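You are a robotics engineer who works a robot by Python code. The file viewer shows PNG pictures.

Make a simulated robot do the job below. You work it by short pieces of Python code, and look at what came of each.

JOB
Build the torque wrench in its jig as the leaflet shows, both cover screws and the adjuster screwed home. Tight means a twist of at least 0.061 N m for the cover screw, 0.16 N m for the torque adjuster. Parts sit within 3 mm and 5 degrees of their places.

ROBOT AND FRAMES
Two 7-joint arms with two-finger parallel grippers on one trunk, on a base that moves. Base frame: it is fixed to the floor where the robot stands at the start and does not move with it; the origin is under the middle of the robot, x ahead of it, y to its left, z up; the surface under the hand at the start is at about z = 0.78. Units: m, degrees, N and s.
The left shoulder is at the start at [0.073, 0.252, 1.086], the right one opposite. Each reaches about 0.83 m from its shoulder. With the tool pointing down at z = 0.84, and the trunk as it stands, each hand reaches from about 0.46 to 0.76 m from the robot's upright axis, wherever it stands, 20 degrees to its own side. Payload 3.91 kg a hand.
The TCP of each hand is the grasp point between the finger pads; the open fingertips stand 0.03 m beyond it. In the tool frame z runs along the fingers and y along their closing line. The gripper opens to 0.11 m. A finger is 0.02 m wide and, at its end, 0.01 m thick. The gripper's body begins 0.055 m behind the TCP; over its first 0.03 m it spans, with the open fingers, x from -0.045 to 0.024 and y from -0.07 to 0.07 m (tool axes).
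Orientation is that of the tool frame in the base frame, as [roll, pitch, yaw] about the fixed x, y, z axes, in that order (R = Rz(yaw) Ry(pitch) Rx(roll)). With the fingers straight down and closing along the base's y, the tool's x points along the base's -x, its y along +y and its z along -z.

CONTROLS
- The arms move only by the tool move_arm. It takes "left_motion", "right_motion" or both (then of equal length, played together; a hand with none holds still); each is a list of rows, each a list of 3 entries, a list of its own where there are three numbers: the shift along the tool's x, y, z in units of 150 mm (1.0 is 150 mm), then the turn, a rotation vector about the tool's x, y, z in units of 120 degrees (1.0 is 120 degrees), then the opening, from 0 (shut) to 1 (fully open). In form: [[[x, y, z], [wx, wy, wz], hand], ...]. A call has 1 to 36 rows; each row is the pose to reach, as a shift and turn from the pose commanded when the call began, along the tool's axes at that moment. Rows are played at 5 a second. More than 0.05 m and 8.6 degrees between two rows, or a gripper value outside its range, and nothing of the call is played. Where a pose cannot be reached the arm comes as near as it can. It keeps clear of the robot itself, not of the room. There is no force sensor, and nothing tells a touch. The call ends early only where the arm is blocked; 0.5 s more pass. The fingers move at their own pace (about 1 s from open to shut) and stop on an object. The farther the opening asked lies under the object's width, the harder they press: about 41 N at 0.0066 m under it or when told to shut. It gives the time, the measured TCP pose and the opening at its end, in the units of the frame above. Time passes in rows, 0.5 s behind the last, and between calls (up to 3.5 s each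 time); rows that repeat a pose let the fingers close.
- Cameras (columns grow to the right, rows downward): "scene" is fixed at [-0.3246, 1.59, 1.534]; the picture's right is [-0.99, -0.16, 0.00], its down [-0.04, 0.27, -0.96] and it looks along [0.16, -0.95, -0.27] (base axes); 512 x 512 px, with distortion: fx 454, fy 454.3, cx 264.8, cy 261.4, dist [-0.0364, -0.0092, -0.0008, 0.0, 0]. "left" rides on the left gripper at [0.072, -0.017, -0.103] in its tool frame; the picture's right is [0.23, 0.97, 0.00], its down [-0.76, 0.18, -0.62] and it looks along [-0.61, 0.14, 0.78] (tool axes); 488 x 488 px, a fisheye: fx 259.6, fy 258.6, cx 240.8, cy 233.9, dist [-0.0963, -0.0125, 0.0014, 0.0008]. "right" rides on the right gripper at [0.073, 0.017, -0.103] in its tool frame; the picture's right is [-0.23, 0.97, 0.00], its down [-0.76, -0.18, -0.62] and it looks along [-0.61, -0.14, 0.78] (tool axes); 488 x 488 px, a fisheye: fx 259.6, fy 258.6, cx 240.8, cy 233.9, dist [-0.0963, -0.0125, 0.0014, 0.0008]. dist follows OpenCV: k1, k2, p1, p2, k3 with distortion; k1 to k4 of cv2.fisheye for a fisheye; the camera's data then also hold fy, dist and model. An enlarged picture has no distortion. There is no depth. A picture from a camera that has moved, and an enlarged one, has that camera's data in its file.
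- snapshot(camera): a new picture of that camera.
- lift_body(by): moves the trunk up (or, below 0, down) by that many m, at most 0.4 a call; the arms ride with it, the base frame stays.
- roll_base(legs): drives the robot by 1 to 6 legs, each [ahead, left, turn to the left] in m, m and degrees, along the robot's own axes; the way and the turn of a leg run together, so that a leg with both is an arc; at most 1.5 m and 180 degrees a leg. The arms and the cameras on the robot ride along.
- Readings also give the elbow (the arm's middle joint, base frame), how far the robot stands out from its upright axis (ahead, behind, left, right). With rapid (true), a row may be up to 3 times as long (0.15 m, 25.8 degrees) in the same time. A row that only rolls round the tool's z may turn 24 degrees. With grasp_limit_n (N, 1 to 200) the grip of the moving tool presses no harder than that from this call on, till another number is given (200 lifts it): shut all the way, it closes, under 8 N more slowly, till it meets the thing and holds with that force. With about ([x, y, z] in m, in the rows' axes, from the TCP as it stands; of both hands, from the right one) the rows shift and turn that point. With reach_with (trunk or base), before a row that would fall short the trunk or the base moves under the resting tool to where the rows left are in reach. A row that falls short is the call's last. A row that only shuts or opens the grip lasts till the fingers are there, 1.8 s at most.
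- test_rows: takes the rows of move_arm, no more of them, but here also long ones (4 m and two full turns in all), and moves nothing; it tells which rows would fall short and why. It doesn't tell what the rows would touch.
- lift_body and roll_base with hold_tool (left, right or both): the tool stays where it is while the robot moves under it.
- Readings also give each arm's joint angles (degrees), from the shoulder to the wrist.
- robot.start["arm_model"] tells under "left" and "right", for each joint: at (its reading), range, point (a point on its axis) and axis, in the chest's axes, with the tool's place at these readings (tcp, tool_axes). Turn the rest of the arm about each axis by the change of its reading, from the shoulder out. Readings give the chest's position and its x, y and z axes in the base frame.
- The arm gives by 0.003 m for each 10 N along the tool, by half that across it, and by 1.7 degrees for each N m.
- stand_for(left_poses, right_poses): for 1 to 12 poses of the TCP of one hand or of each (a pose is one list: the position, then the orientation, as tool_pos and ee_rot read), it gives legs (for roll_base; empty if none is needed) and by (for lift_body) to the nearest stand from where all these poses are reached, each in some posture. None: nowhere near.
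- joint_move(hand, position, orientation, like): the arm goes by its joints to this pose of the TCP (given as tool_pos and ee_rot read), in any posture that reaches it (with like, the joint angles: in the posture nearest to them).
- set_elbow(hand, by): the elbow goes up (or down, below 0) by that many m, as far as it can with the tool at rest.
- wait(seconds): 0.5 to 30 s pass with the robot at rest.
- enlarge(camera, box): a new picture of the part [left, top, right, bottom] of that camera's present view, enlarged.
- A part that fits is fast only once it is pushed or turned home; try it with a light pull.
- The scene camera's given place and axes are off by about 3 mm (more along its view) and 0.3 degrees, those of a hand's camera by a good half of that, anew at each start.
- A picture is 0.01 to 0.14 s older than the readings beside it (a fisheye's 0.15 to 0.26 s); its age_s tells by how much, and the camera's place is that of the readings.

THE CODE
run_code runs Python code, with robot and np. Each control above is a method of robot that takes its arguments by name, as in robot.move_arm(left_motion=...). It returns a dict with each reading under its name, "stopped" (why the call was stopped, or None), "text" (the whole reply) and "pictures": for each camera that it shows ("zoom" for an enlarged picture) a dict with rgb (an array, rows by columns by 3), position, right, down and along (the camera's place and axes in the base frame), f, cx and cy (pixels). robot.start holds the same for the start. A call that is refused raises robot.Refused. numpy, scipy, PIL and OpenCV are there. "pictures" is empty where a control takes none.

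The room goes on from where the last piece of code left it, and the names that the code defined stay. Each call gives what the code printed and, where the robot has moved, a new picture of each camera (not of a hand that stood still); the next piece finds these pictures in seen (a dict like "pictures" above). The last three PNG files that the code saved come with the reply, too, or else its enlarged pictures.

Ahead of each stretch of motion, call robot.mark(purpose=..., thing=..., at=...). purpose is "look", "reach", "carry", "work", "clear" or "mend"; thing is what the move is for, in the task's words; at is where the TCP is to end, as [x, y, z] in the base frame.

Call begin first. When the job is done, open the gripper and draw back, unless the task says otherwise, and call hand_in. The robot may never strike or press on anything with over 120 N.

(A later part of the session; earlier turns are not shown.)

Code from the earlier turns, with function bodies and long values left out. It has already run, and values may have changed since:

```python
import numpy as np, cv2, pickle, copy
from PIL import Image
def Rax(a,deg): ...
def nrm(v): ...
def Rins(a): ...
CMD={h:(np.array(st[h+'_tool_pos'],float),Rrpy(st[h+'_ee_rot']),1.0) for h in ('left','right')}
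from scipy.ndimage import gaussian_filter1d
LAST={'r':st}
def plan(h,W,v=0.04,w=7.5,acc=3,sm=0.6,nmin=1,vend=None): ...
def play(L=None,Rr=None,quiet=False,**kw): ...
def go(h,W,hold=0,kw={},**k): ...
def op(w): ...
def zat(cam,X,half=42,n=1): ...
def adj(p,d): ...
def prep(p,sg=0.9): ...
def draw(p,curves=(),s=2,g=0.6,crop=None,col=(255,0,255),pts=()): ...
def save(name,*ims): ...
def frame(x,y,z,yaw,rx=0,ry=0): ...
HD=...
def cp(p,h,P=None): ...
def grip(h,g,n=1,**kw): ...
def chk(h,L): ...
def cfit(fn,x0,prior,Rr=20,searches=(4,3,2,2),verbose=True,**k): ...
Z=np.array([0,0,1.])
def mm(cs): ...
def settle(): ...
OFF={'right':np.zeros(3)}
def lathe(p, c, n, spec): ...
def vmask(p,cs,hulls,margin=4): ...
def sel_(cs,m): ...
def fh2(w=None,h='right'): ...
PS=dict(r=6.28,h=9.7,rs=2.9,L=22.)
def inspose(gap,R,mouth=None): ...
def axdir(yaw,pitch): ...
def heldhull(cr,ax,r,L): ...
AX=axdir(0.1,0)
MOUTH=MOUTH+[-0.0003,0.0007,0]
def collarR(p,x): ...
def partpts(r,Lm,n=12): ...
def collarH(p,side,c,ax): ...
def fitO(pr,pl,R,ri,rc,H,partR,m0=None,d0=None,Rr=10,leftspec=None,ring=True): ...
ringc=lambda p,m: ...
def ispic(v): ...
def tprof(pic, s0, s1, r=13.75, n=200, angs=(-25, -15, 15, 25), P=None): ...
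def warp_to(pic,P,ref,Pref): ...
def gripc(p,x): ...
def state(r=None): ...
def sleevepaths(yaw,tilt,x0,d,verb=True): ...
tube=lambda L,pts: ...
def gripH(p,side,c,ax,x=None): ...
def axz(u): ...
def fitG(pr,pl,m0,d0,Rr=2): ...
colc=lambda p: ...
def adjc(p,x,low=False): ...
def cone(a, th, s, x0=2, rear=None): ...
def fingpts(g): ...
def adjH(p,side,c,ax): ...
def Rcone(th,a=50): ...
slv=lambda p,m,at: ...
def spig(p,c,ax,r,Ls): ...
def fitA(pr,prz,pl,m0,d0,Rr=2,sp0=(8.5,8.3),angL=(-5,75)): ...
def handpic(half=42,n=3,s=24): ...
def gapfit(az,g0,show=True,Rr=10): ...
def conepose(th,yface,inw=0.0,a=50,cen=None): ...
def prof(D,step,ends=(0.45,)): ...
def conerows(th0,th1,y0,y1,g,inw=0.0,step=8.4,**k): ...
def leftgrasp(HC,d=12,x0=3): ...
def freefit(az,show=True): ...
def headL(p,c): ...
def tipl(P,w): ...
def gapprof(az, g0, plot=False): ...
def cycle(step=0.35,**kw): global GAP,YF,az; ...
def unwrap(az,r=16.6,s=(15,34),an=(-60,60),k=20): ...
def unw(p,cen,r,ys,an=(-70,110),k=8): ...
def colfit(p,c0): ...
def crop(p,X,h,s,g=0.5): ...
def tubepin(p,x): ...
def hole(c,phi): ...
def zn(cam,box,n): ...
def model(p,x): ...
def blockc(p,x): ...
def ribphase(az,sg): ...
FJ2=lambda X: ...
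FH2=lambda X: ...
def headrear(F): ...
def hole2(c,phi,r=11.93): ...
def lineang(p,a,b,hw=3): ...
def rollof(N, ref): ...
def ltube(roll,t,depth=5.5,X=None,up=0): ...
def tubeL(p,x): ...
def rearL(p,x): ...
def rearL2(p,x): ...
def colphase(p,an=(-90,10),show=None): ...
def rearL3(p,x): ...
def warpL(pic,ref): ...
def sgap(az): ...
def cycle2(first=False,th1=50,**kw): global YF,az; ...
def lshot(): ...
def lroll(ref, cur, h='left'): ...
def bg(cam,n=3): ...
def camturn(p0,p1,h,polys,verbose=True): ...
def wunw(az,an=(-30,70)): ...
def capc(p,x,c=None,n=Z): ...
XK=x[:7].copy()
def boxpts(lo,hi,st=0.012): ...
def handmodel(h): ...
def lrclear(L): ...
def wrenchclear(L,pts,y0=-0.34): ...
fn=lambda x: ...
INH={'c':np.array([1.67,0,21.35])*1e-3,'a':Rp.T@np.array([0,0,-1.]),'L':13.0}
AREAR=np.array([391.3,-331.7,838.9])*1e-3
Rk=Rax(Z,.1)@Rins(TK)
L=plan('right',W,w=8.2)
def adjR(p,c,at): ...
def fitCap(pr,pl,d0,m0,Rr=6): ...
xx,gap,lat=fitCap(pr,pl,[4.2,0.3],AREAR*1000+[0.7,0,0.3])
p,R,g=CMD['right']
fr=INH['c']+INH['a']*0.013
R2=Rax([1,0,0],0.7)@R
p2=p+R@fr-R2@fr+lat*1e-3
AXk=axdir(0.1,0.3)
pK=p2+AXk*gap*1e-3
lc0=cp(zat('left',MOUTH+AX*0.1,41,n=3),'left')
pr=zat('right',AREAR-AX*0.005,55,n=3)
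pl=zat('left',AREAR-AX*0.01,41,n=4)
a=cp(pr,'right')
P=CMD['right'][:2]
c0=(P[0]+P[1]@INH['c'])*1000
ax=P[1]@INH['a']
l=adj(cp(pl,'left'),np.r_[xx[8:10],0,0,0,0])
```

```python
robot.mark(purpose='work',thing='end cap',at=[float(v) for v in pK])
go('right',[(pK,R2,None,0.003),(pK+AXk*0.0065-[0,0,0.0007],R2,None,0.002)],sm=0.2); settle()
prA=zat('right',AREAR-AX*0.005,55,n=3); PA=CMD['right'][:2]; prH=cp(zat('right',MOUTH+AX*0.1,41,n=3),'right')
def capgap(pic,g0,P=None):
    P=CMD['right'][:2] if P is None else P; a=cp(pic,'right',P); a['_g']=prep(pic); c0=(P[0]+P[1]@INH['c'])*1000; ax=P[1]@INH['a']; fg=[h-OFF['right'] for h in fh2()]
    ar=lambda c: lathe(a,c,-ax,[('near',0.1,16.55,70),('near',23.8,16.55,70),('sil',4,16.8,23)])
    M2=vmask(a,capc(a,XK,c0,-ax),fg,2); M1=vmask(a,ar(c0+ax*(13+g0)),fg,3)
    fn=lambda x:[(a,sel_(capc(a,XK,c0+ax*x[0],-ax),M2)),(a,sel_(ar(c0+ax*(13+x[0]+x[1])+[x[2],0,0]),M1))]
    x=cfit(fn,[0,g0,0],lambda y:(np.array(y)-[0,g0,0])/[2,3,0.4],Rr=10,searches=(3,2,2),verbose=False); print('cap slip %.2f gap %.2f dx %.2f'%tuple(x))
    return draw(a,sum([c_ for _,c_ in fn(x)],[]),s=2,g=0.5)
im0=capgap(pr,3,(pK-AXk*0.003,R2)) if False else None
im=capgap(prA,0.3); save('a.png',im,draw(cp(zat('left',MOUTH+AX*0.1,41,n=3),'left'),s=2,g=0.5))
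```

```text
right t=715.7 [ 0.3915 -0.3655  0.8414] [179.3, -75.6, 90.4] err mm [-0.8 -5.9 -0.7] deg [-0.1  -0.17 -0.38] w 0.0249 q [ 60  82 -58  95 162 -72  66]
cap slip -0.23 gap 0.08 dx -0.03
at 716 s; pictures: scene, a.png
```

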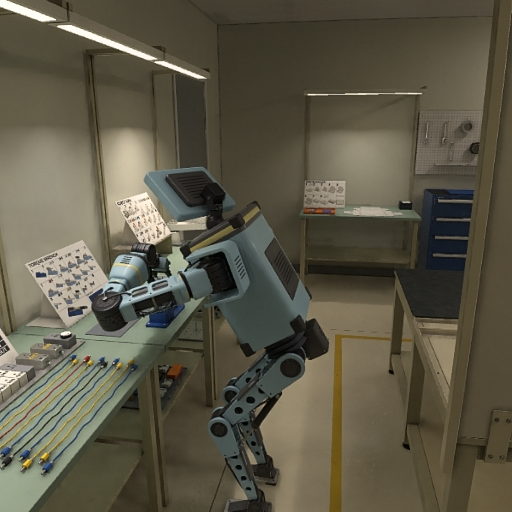

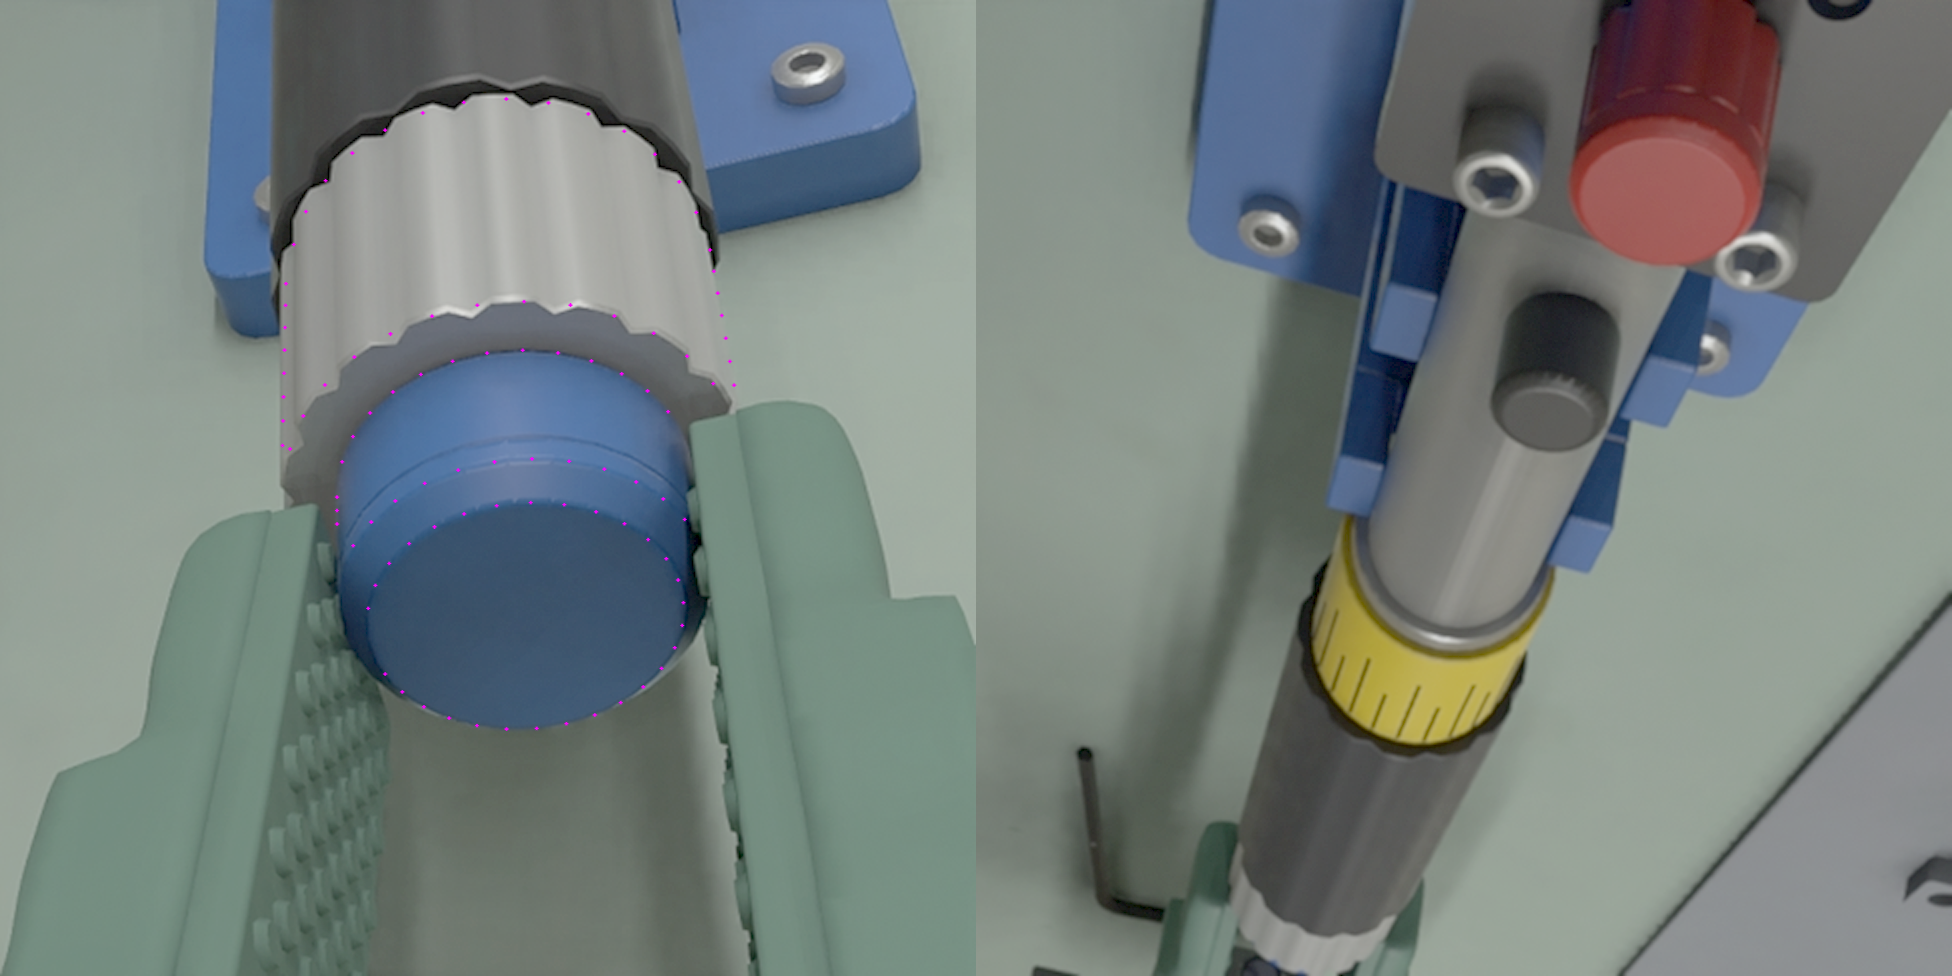

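```python
lcA=cp(zat('left',MOUTH+AX*0.1,41,n=3),'left')
go('right',[(pK-AXk*0.0006,R2,None,0.002)],sm=0.2); settle()
prB=zat('right',AREAR-AX*0.005,55,n=3); im=capgap(prB,0.1); lcB=cp(zat('left',MOUTH+AX*0.1,41,n=3),'left')
def lmeas(p):
    p['_g']=prep(p)
    x0=np.r_[387.5,-52.5,853.5,-0.5,0,0]; fn=lambda x:[(p,rearL3(p,x)[:2]+lathe(p,frame(x[0],x[1],x[2],-90+x[3])([HD['upin'],0,-13.5+11.93+PS['h']+0.2])*1000,Z,[('far',1.3,PS['r'],80),('near',PS['h'],PS['r'],60)]))]
    xh=cfit(fn,x0,lambda y:(y-x0)/[3,3,0.3,0.3,0.1,0.1],Rr=20,verbose=False)
    c0=np.array([xh[0]+0.5,xh[1]-174,xh[2]-13.5]); fc=lambda x:[(p,lathe(p,x,-AX,[('near',0.2,15.4,70),('sil',3,15.46,24),('near',26,13.75,60),('near',28.8,11.93,60)]))]
    xc=cfit(fc,c0,lambda y:(y-c0)/[2,3,0.2],Rr=12,verbose=False)
    U=unw(p,xc[[0,2]],15.46,(xc[1]+12.5,xc[1]+16.5),an=(-65,45)).astype(float).mean((0,2)); t=np.arange(-65,45,0.2); U=U-gaussian_filter1d(U,15); z=np.sum(np.maximum(-U,0)**2*np.exp(1j*np.radians(t)*12))
    print('head',xh[:4].round(2),'collar',xc.round(2),'dy %.2f'%(xh[1]-xc[1]),'phase %.2f'%(np.degrees(np.angle(z))/12%30)); return draw(p,fn(xh)[0][1]+fc(xc)[0][1],s=2,g=0.5)
lmeas(lc0); lmeas(lcA); im2=lmeas(lcB); save('a.png',im,im2)
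```

```text
right t=717.5 [ 0.3913 -0.3671  0.8418] [179.5, -75.6, 90.6] err mm [-1.1 -0.4 -1. ] deg [-0.1  -0.12  0.02] w 0.0249 q [ 60  82 -58  95 162 -72  66]
cap slip -0.32 gap 0.18 dx -0.04
head [389.   -53.71 853.55  -0.43] collar [ 388.36 -227.43  840.05] dy 173.72 phase 29.52
head [389.31 -53.32 853.55  -0.43] collar [ 388.58 -226.83  840.03] dy 173.52 phase 29.89
head [389.01 -53.79 853.55  -0.42] collar [ 388.41 -227.63  840.07] dy 173.84 phase 29.86
at 718 s; pictures: scene, a.png
```

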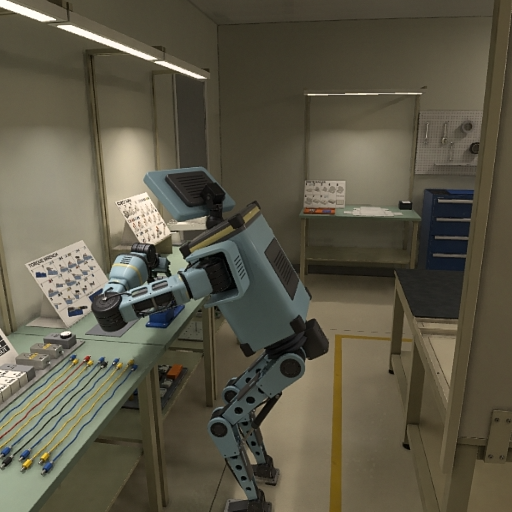

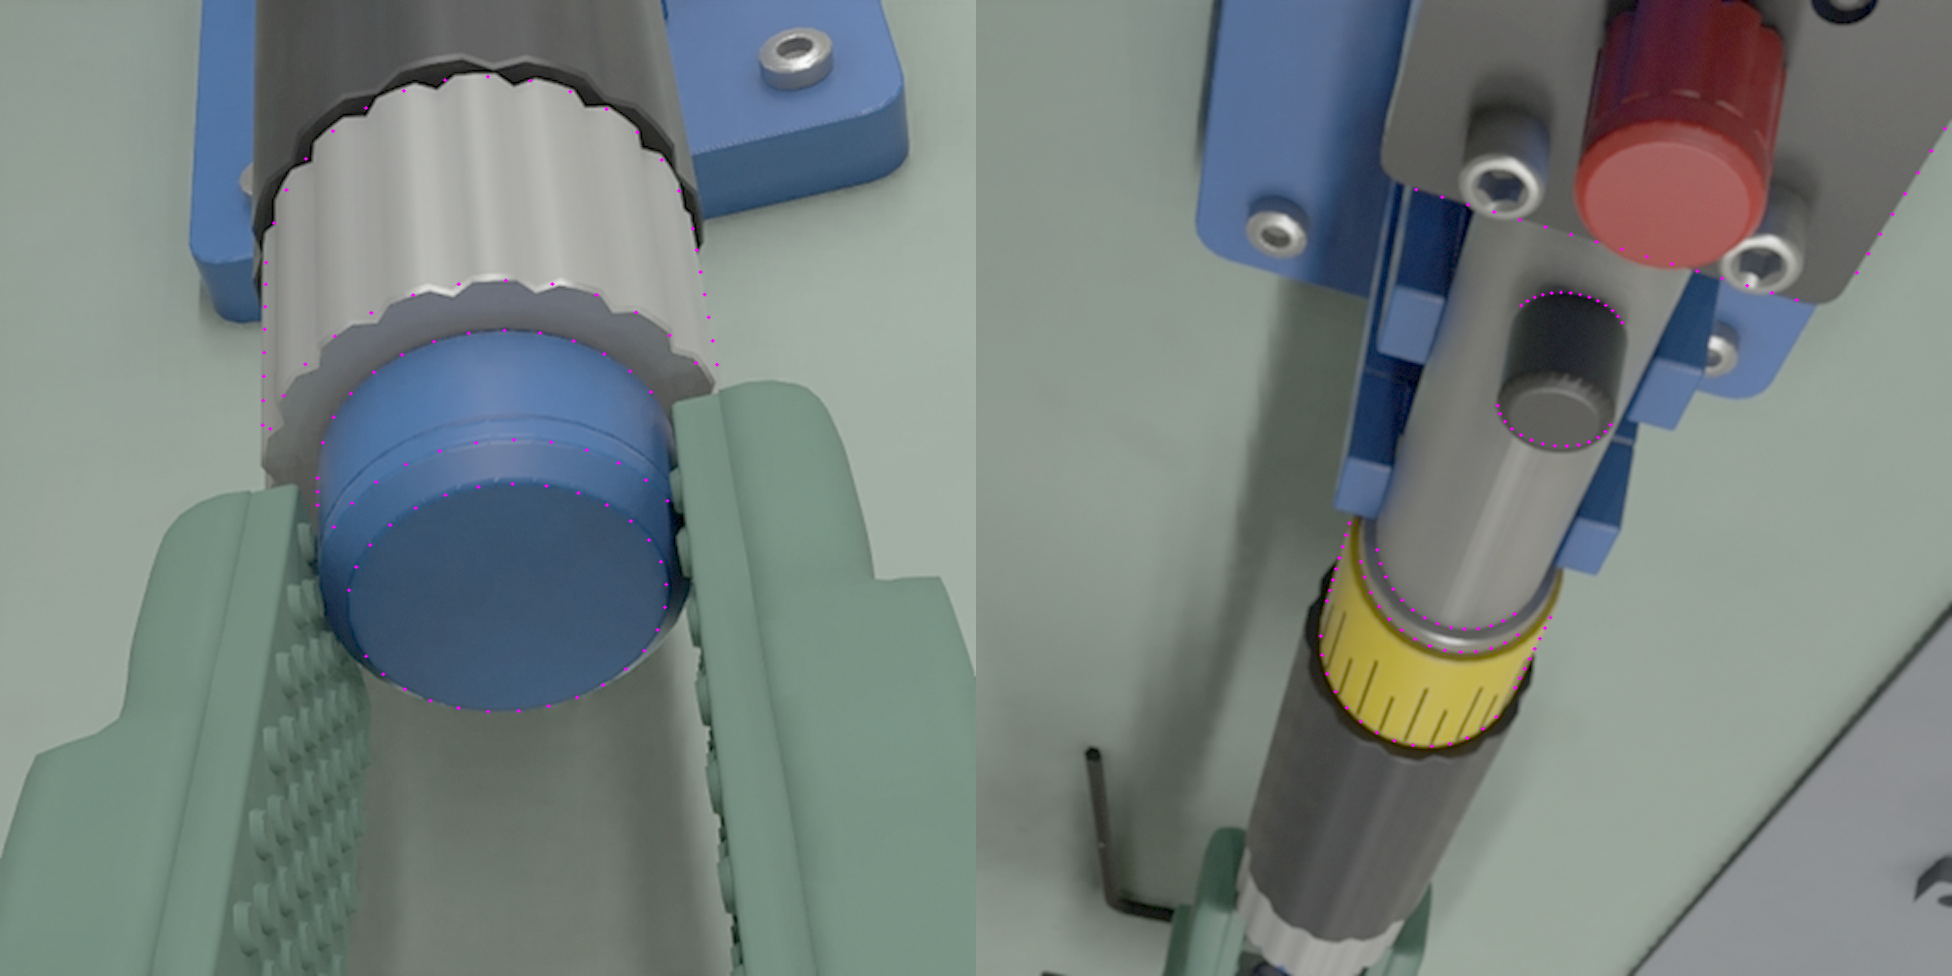

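```python
import inspect
print(CMD['right'][0], CMD['right'][2], pK, AXk, AX, AREAR, MOUTH)
z=zat('right',AREAR-AX*0.005,55,n=3)
capgap(z,0.1)
zl=zat('left',MOUTH+AX*0.1,41,n=3)
lmeas(cp(zl,'left'))
```

```text
[ 0.3924 -0.3667  0.8428] 0.0 [ 0.3924 -0.3661  0.8428] [-0.0017  1.      0.0052] [-0.0017  1.      0.    ] [ 0.3913 -0.3317  0.8389] [ 0.3912 -0.3087  0.8393]
cap slip -0.31 gap 0.18 dx -0.04
head [389.03 -53.78 853.55  -0.44] collar [ 388.41 -227.63  840.08] dy 173.85 phase 29.86
at 718 s; pictures: 2846_zoom.png, 2847_zoom.png, 2848_zoom.png
```

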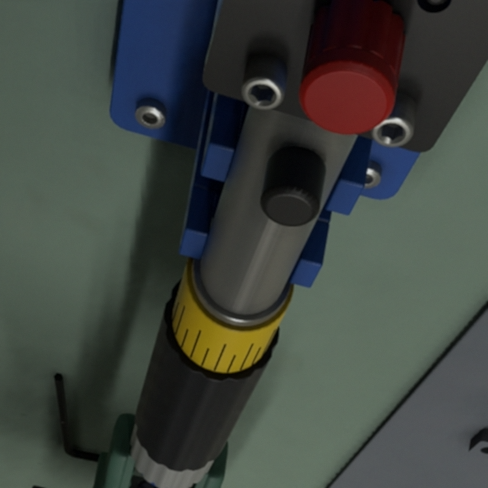

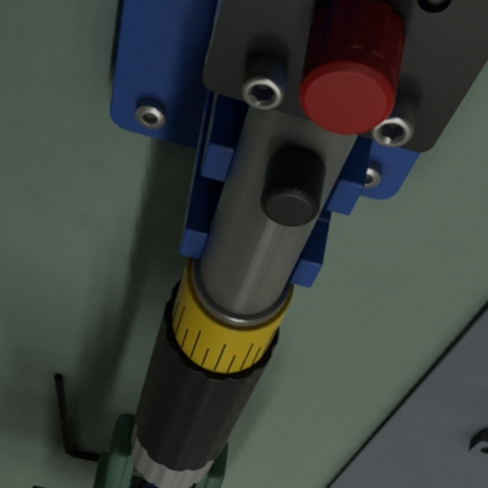

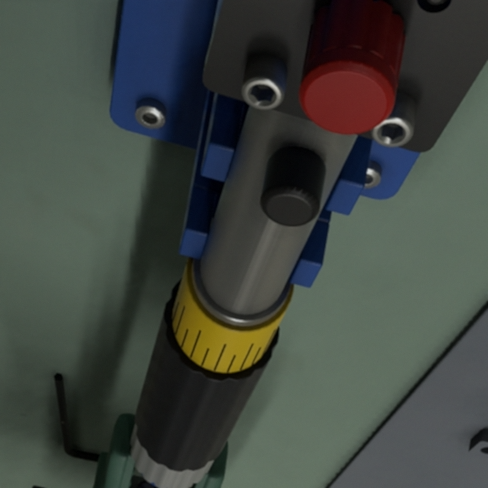

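```python
robot.mark(purpose='work',thing='end cap (light pull check)',at=list(pK-AXk*0.0017))
r=go('right',[(pK-AXk*0.0017,CMD['right'][1],0.0,0.01)],hold=1)
print(LAST['r']['text'] if 'r' in LAST else r)
z=zat('right',AREAR-AX*0.005,55,n=3)
im1=capgap(z,0.1)
zl=zat('left',MOUTH+AX*0.1,41,n=3)
im2=lmeas(cp(zl,'left'))
print(type(im1))
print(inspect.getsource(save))
```

```text
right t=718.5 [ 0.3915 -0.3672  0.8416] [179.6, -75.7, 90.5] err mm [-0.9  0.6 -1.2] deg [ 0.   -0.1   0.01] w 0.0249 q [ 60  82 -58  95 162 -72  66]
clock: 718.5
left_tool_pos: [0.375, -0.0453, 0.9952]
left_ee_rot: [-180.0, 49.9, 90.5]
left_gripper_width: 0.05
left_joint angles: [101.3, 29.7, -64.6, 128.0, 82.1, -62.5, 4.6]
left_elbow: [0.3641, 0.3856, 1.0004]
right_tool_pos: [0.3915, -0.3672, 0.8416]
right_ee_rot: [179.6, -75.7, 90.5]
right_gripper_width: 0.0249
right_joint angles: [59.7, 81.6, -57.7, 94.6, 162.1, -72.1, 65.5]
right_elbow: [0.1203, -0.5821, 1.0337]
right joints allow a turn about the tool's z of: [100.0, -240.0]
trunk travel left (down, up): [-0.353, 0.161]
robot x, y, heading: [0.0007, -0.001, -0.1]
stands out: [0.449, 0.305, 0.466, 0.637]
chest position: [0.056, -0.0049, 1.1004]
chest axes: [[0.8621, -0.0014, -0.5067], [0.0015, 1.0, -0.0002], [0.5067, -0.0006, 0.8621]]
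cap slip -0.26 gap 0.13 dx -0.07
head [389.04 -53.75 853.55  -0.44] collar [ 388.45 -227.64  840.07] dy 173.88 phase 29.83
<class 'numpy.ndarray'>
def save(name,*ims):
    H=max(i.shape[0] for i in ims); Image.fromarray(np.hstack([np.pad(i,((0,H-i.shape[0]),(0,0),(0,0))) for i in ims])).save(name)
at 719 s; pictures: scene, 2855_zoom.png, 2856_zoom.png, 2857_zoom.png
```

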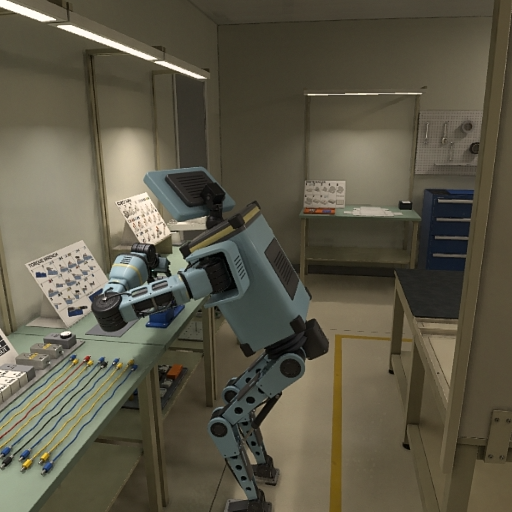

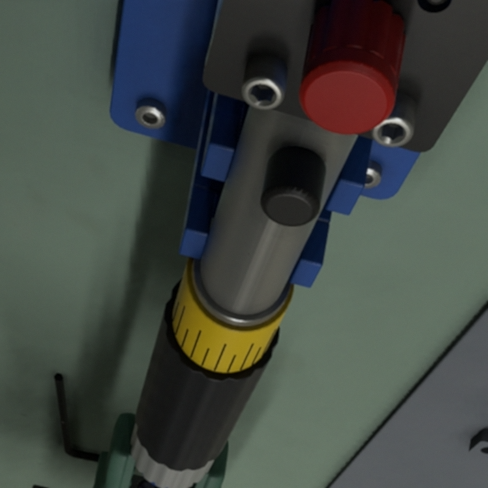

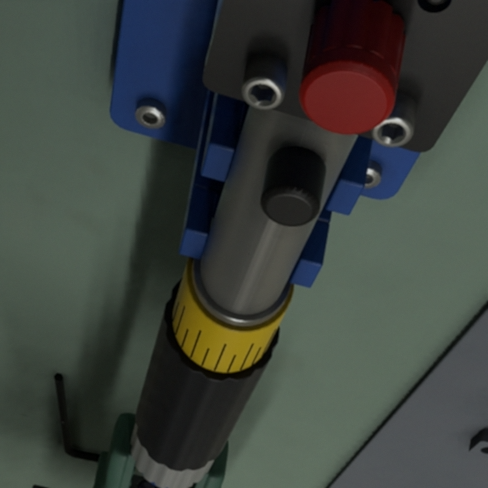

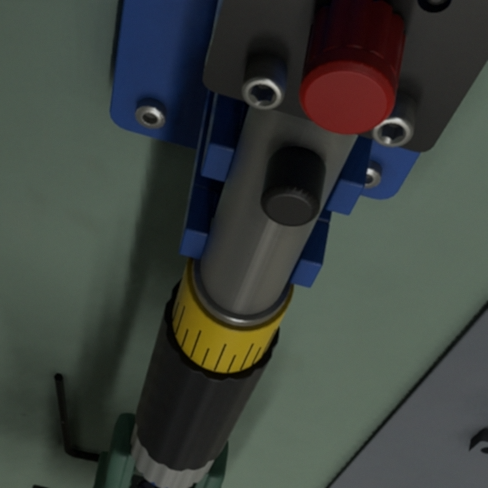

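```python
robot.mark(purpose='work',thing='end cap (light pull check)',at=list(pK-AXk*0.0027))
r=go('right',[(pK-AXk*0.0027,CMD['right'][1],0.0,0.01)],hold=1)
z=zat('right',AREAR-AX*0.005,55,n=3)
im1=capgap(z,0.1)
zl=zat('left',MOUTH+AX*0.1,41,n=3)
im2=lmeas(cp(zl,'left'))
save('chk.png',im1,im2)
```

```text
right t=719.0 [ 0.3918 -0.3668  0.8408] [179.5, -75.7, 90.5] err mm [-0.6  2.  -2. ] deg [ 0.   -0.12 -0.08] w 0.0249 q [ 60  82 -58  94 162 -72  65]
cap slip -0.37 gap 0.19 dx 0.01
head [389.07 -54.04 853.56  -0.45] collar [ 388.4  -228.07  840.07] dy 174.03 phase 29.83
at 719 s; pictures: scene, chk.png
```

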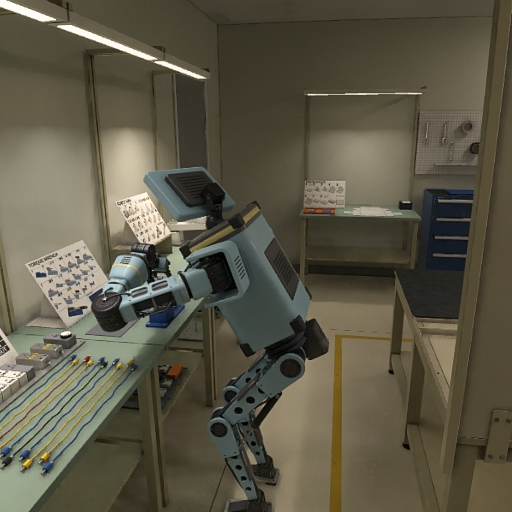

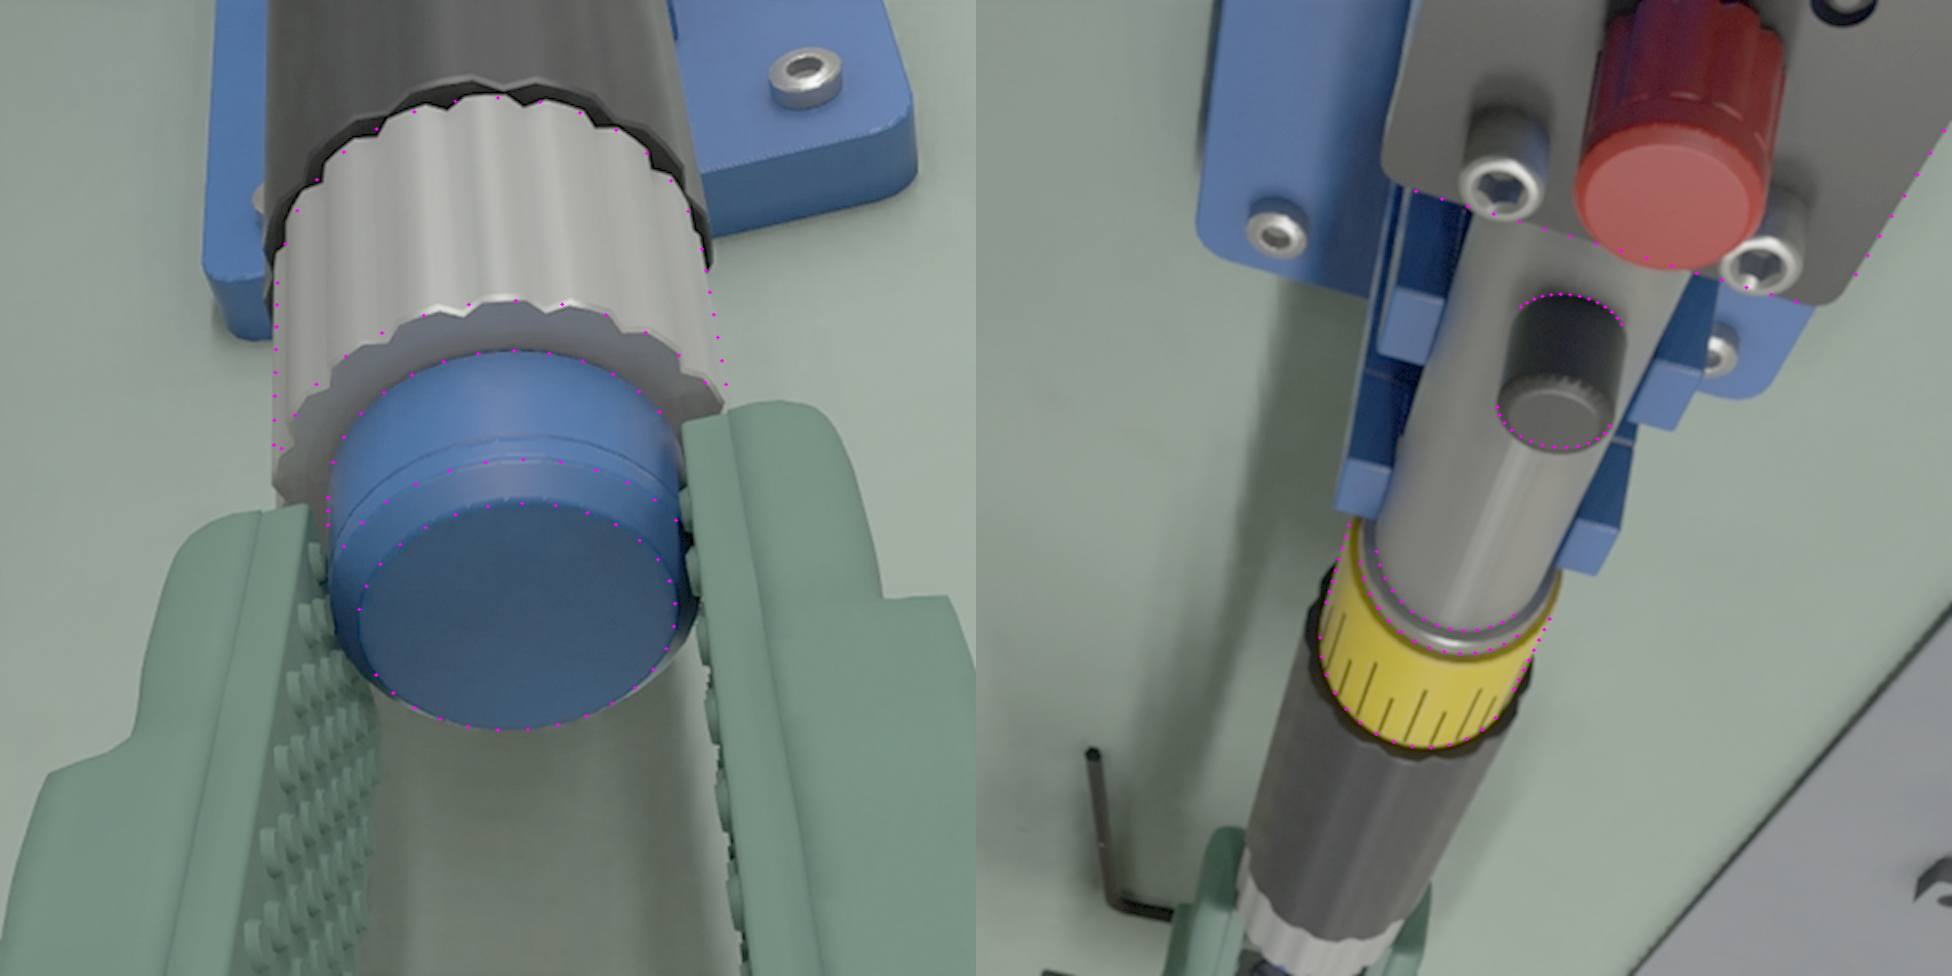

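```python
R2c=CMD['right'][1]
W=[(pK+np.array([0,-0.03,0.008]),R2c,op(0.045),0.08),(pK+np.array([0,-0.05,0.09]),Rins(30),op(0.05),0.15)]
L=plan('right',W)
print(len(L)); print(chk('right',L))
```

```text
5
every row is in reach
at 719 s; pictures: scene
```

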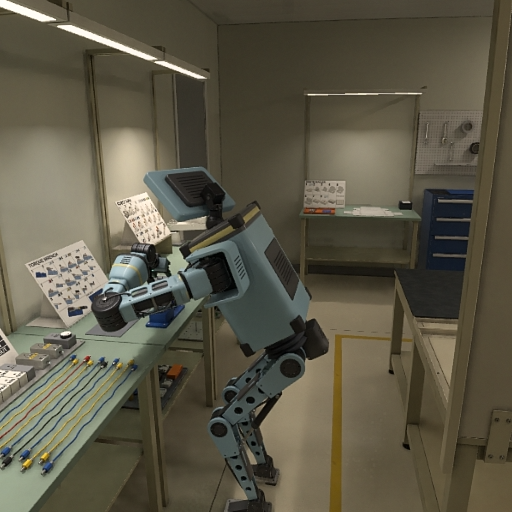

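```python
robot.mark(purpose='work',thing='end cap (seat the wrench after the pull check)',at=list(pK+AXk*0.002))
r=go('right',[(pK+AXk*0.002,R2c,0.0,0.002)],hold=1)
robot.mark(purpose='clear',thing='end cap',at=list(pK+np.array([0,-0.05,0.09])))
L=[(pK+AXk*0.001,R2c,0.0),(pK+AXk*0.0003,R2c,0.0)]
r=play(None,L)
r=grip('right',op(0.042))
z=zat('right',AREAR-AX*0.005,55,n=1)
zl=zat('left',MOUTH+AX*0.1,41,n=3)
im2=lmeas(cp(zl,'left'))
save('chk.png',np.asarray(Image.fromarray(z['rgb']).resize((976,976))),im2)
```

```text
right t=720.3 [ 0.3915 -0.3664  0.8424] [179.4, -75.6, 90.4] err mm [-0.9 -2.3 -0.4] deg [-0.1  -0.15 -0.28] w 0.0249 q [ 60  82 -58  95 162 -72  66]
right t=720.8 [ 0.3916 -0.3664  0.8421] [179.4, -75.7, 90.5] err mm [-0.8 -0.6 -0.7] deg [ 0.   -0.15 -0.18] w 0.0249 q [ 60  82 -58  95 162 -72  66]
right t=721.4 [ 0.3914 -0.3649  0.843 ] [179.4, -75.7, 90.5] err mm [-1.   0.9  0.2] deg [ 0.   -0.15 -0.18] w 0.042 q [ 60  82 -58  95 162 -72  66]
head [389.07 -53.82 853.54  -0.4 ] collar [ 388.37 -227.6   840.06] dy 173.78 phase 29.85
at 721 s; pictures: scene, right, chk.png
```

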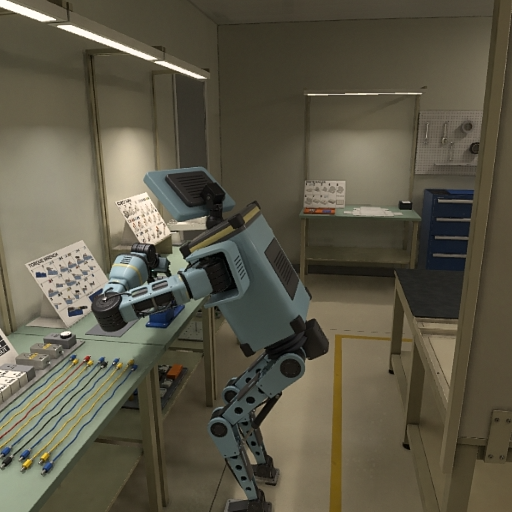

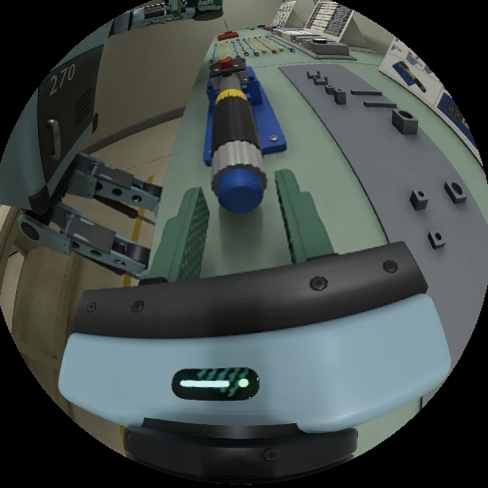

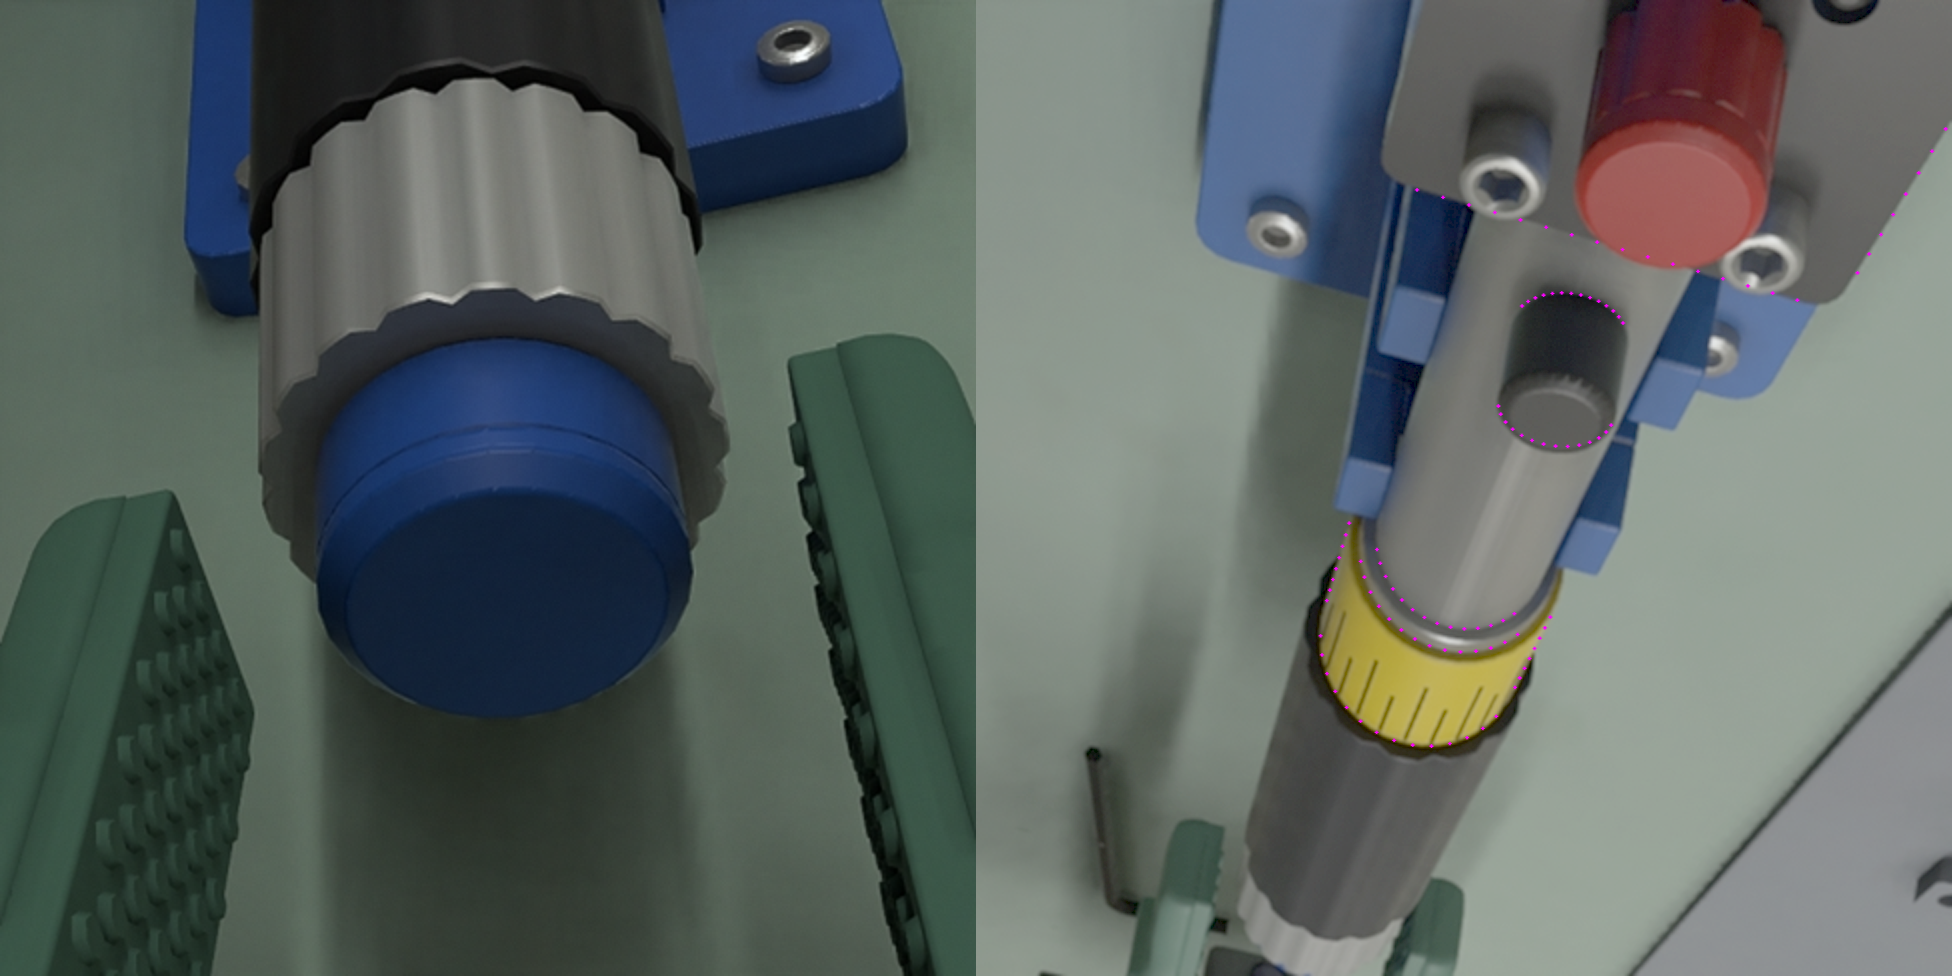

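```python
robot.mark(purpose='clear',thing='end cap',at=list(pK+np.array([0,-0.05,0.10])))
W=[(pK+np.array([0,-0.03,0.010]),R2c,op(0.045),0.012),(pK+np.array([0,-0.05,0.10]),Rins(32),op(0.06),0.025)]
L=plan('right',W)
t=chk('right',L); print(len(L),t)
if 'every row' in t:
    r=play(None,L)
    zl=zat('left',MOUTH+AX*0.1,41,n=3)
    im2=lmeas(cp(zl,'left'))
    z=zat('right',MOUTH+AX*0.06,75,n=1)
    save('chk.png',np.asarray(Image.fromarray(z['rgb']).resize((976,976))),im2)
```

```text
10 every row is in reach
right t=723.9 [ 0.3914 -0.4153  0.942 ] [179.4, -57.9, 90.3] err mm [-1.   0.8 -0.8] deg [-0.1  -0.32 -0.21] w 0.0605 q [ 67  94 -48 101 150 -77  85]
head [389.16 -53.9  853.55  -0.42] collar [ 388.45 -227.65  840.07] dy 173.75 phase 29.91
at 724 s; pictures: scene, right, chk.png
```

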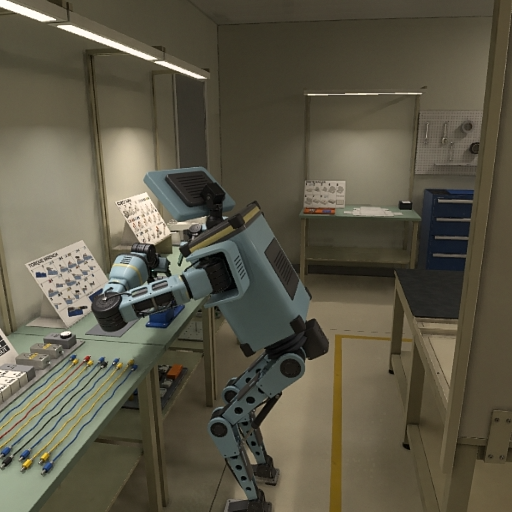

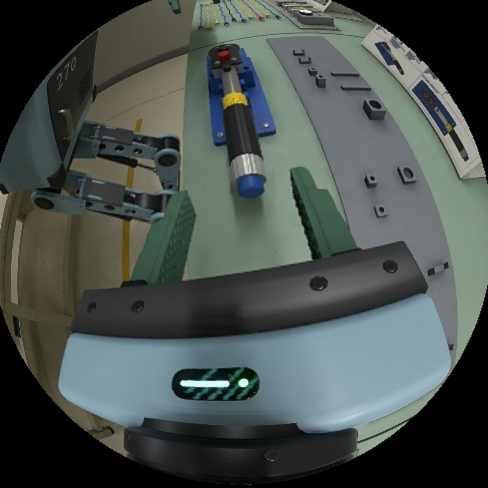

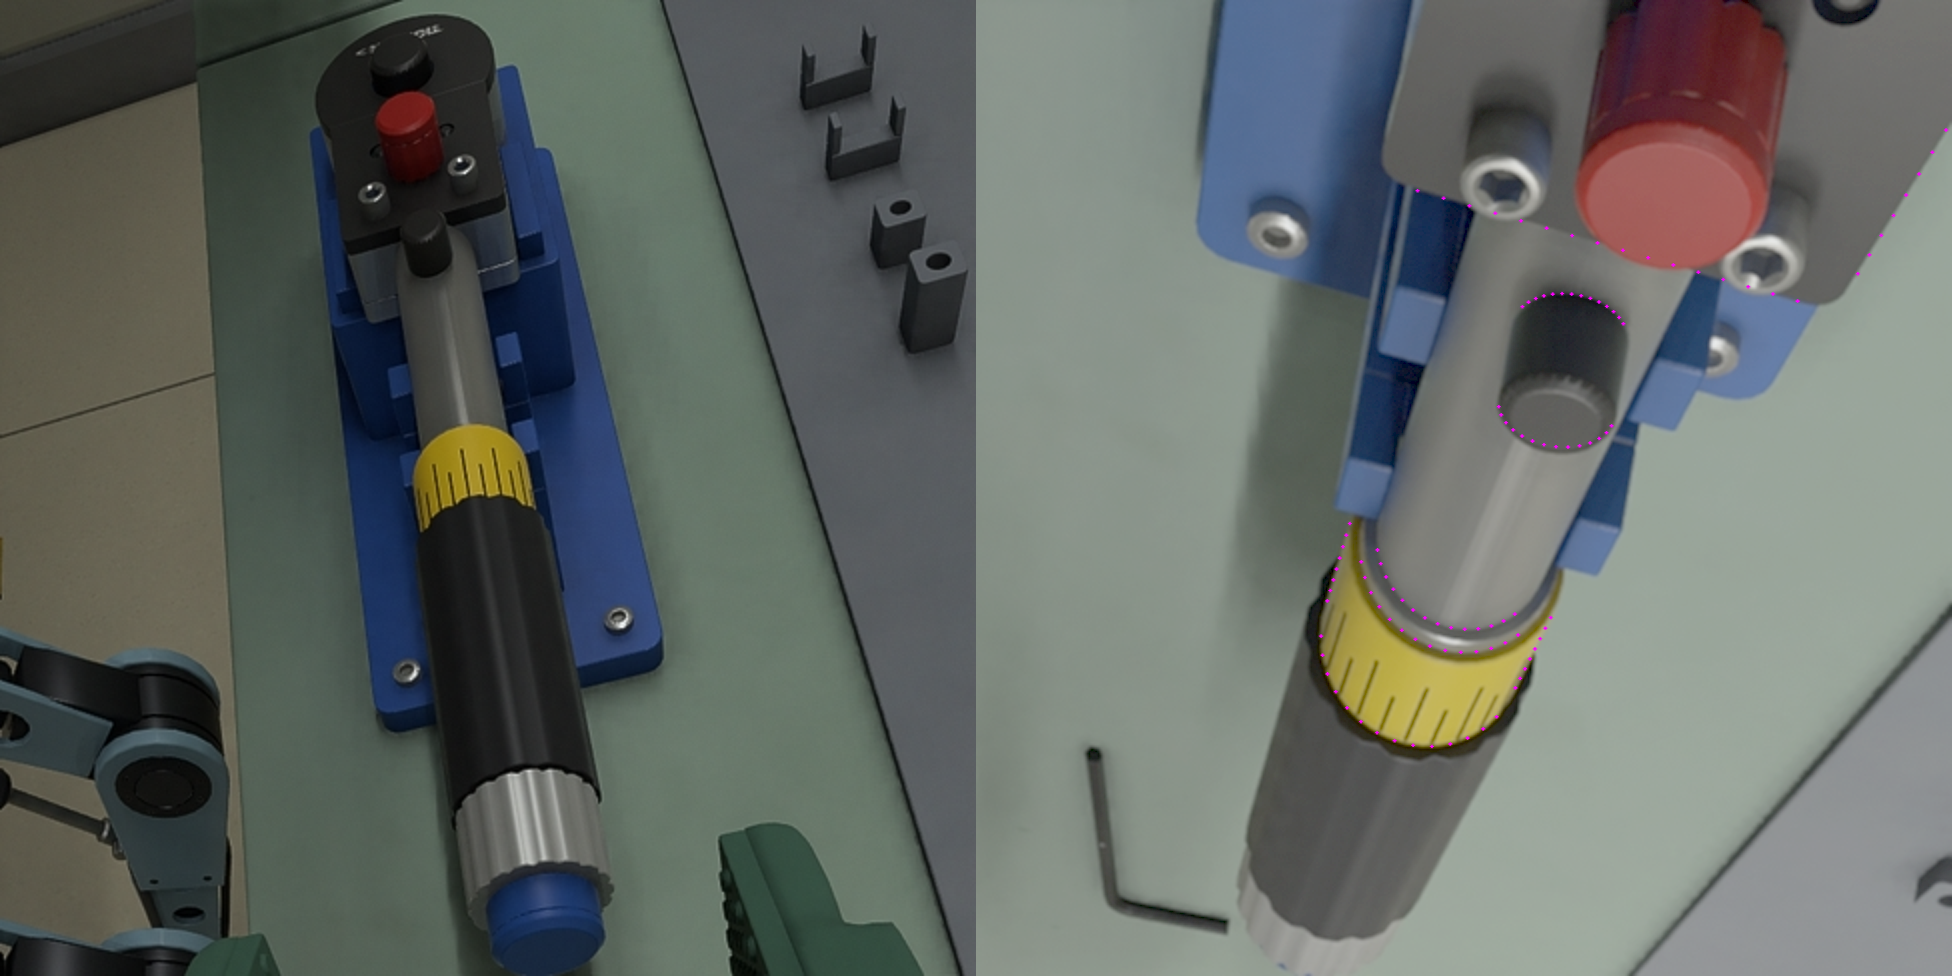

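```python
a=robot.enlarge(camera='right',box=[350,20,488,190])['pictures']['zoom']['rgb']
b=robot.enlarge(camera='scene',box=[20,230,190,400])['pictures']['zoom']['rgb']
c=robot.snapshot(camera='left')['pictures']['left']['rgb']
d=robot.enlarge(camera='right',box=[195,35,275,115])['pictures']['zoom']['rgb']
up=lambda i:np.asarray(Image.fromarray(i).resize((i.shape[1]*2,i.shape[0]*2),Image.BICUBIC))
save('fin1.png',up(a),up(b)); save('fin2.png',up(c),up(d))
import glob,os
print([f for f in glob.glob('*.png') if 'leaf' in f.lower()][:20])
```

```text
[]
at 724 s; pictures: fin1.png, fin2.png
```

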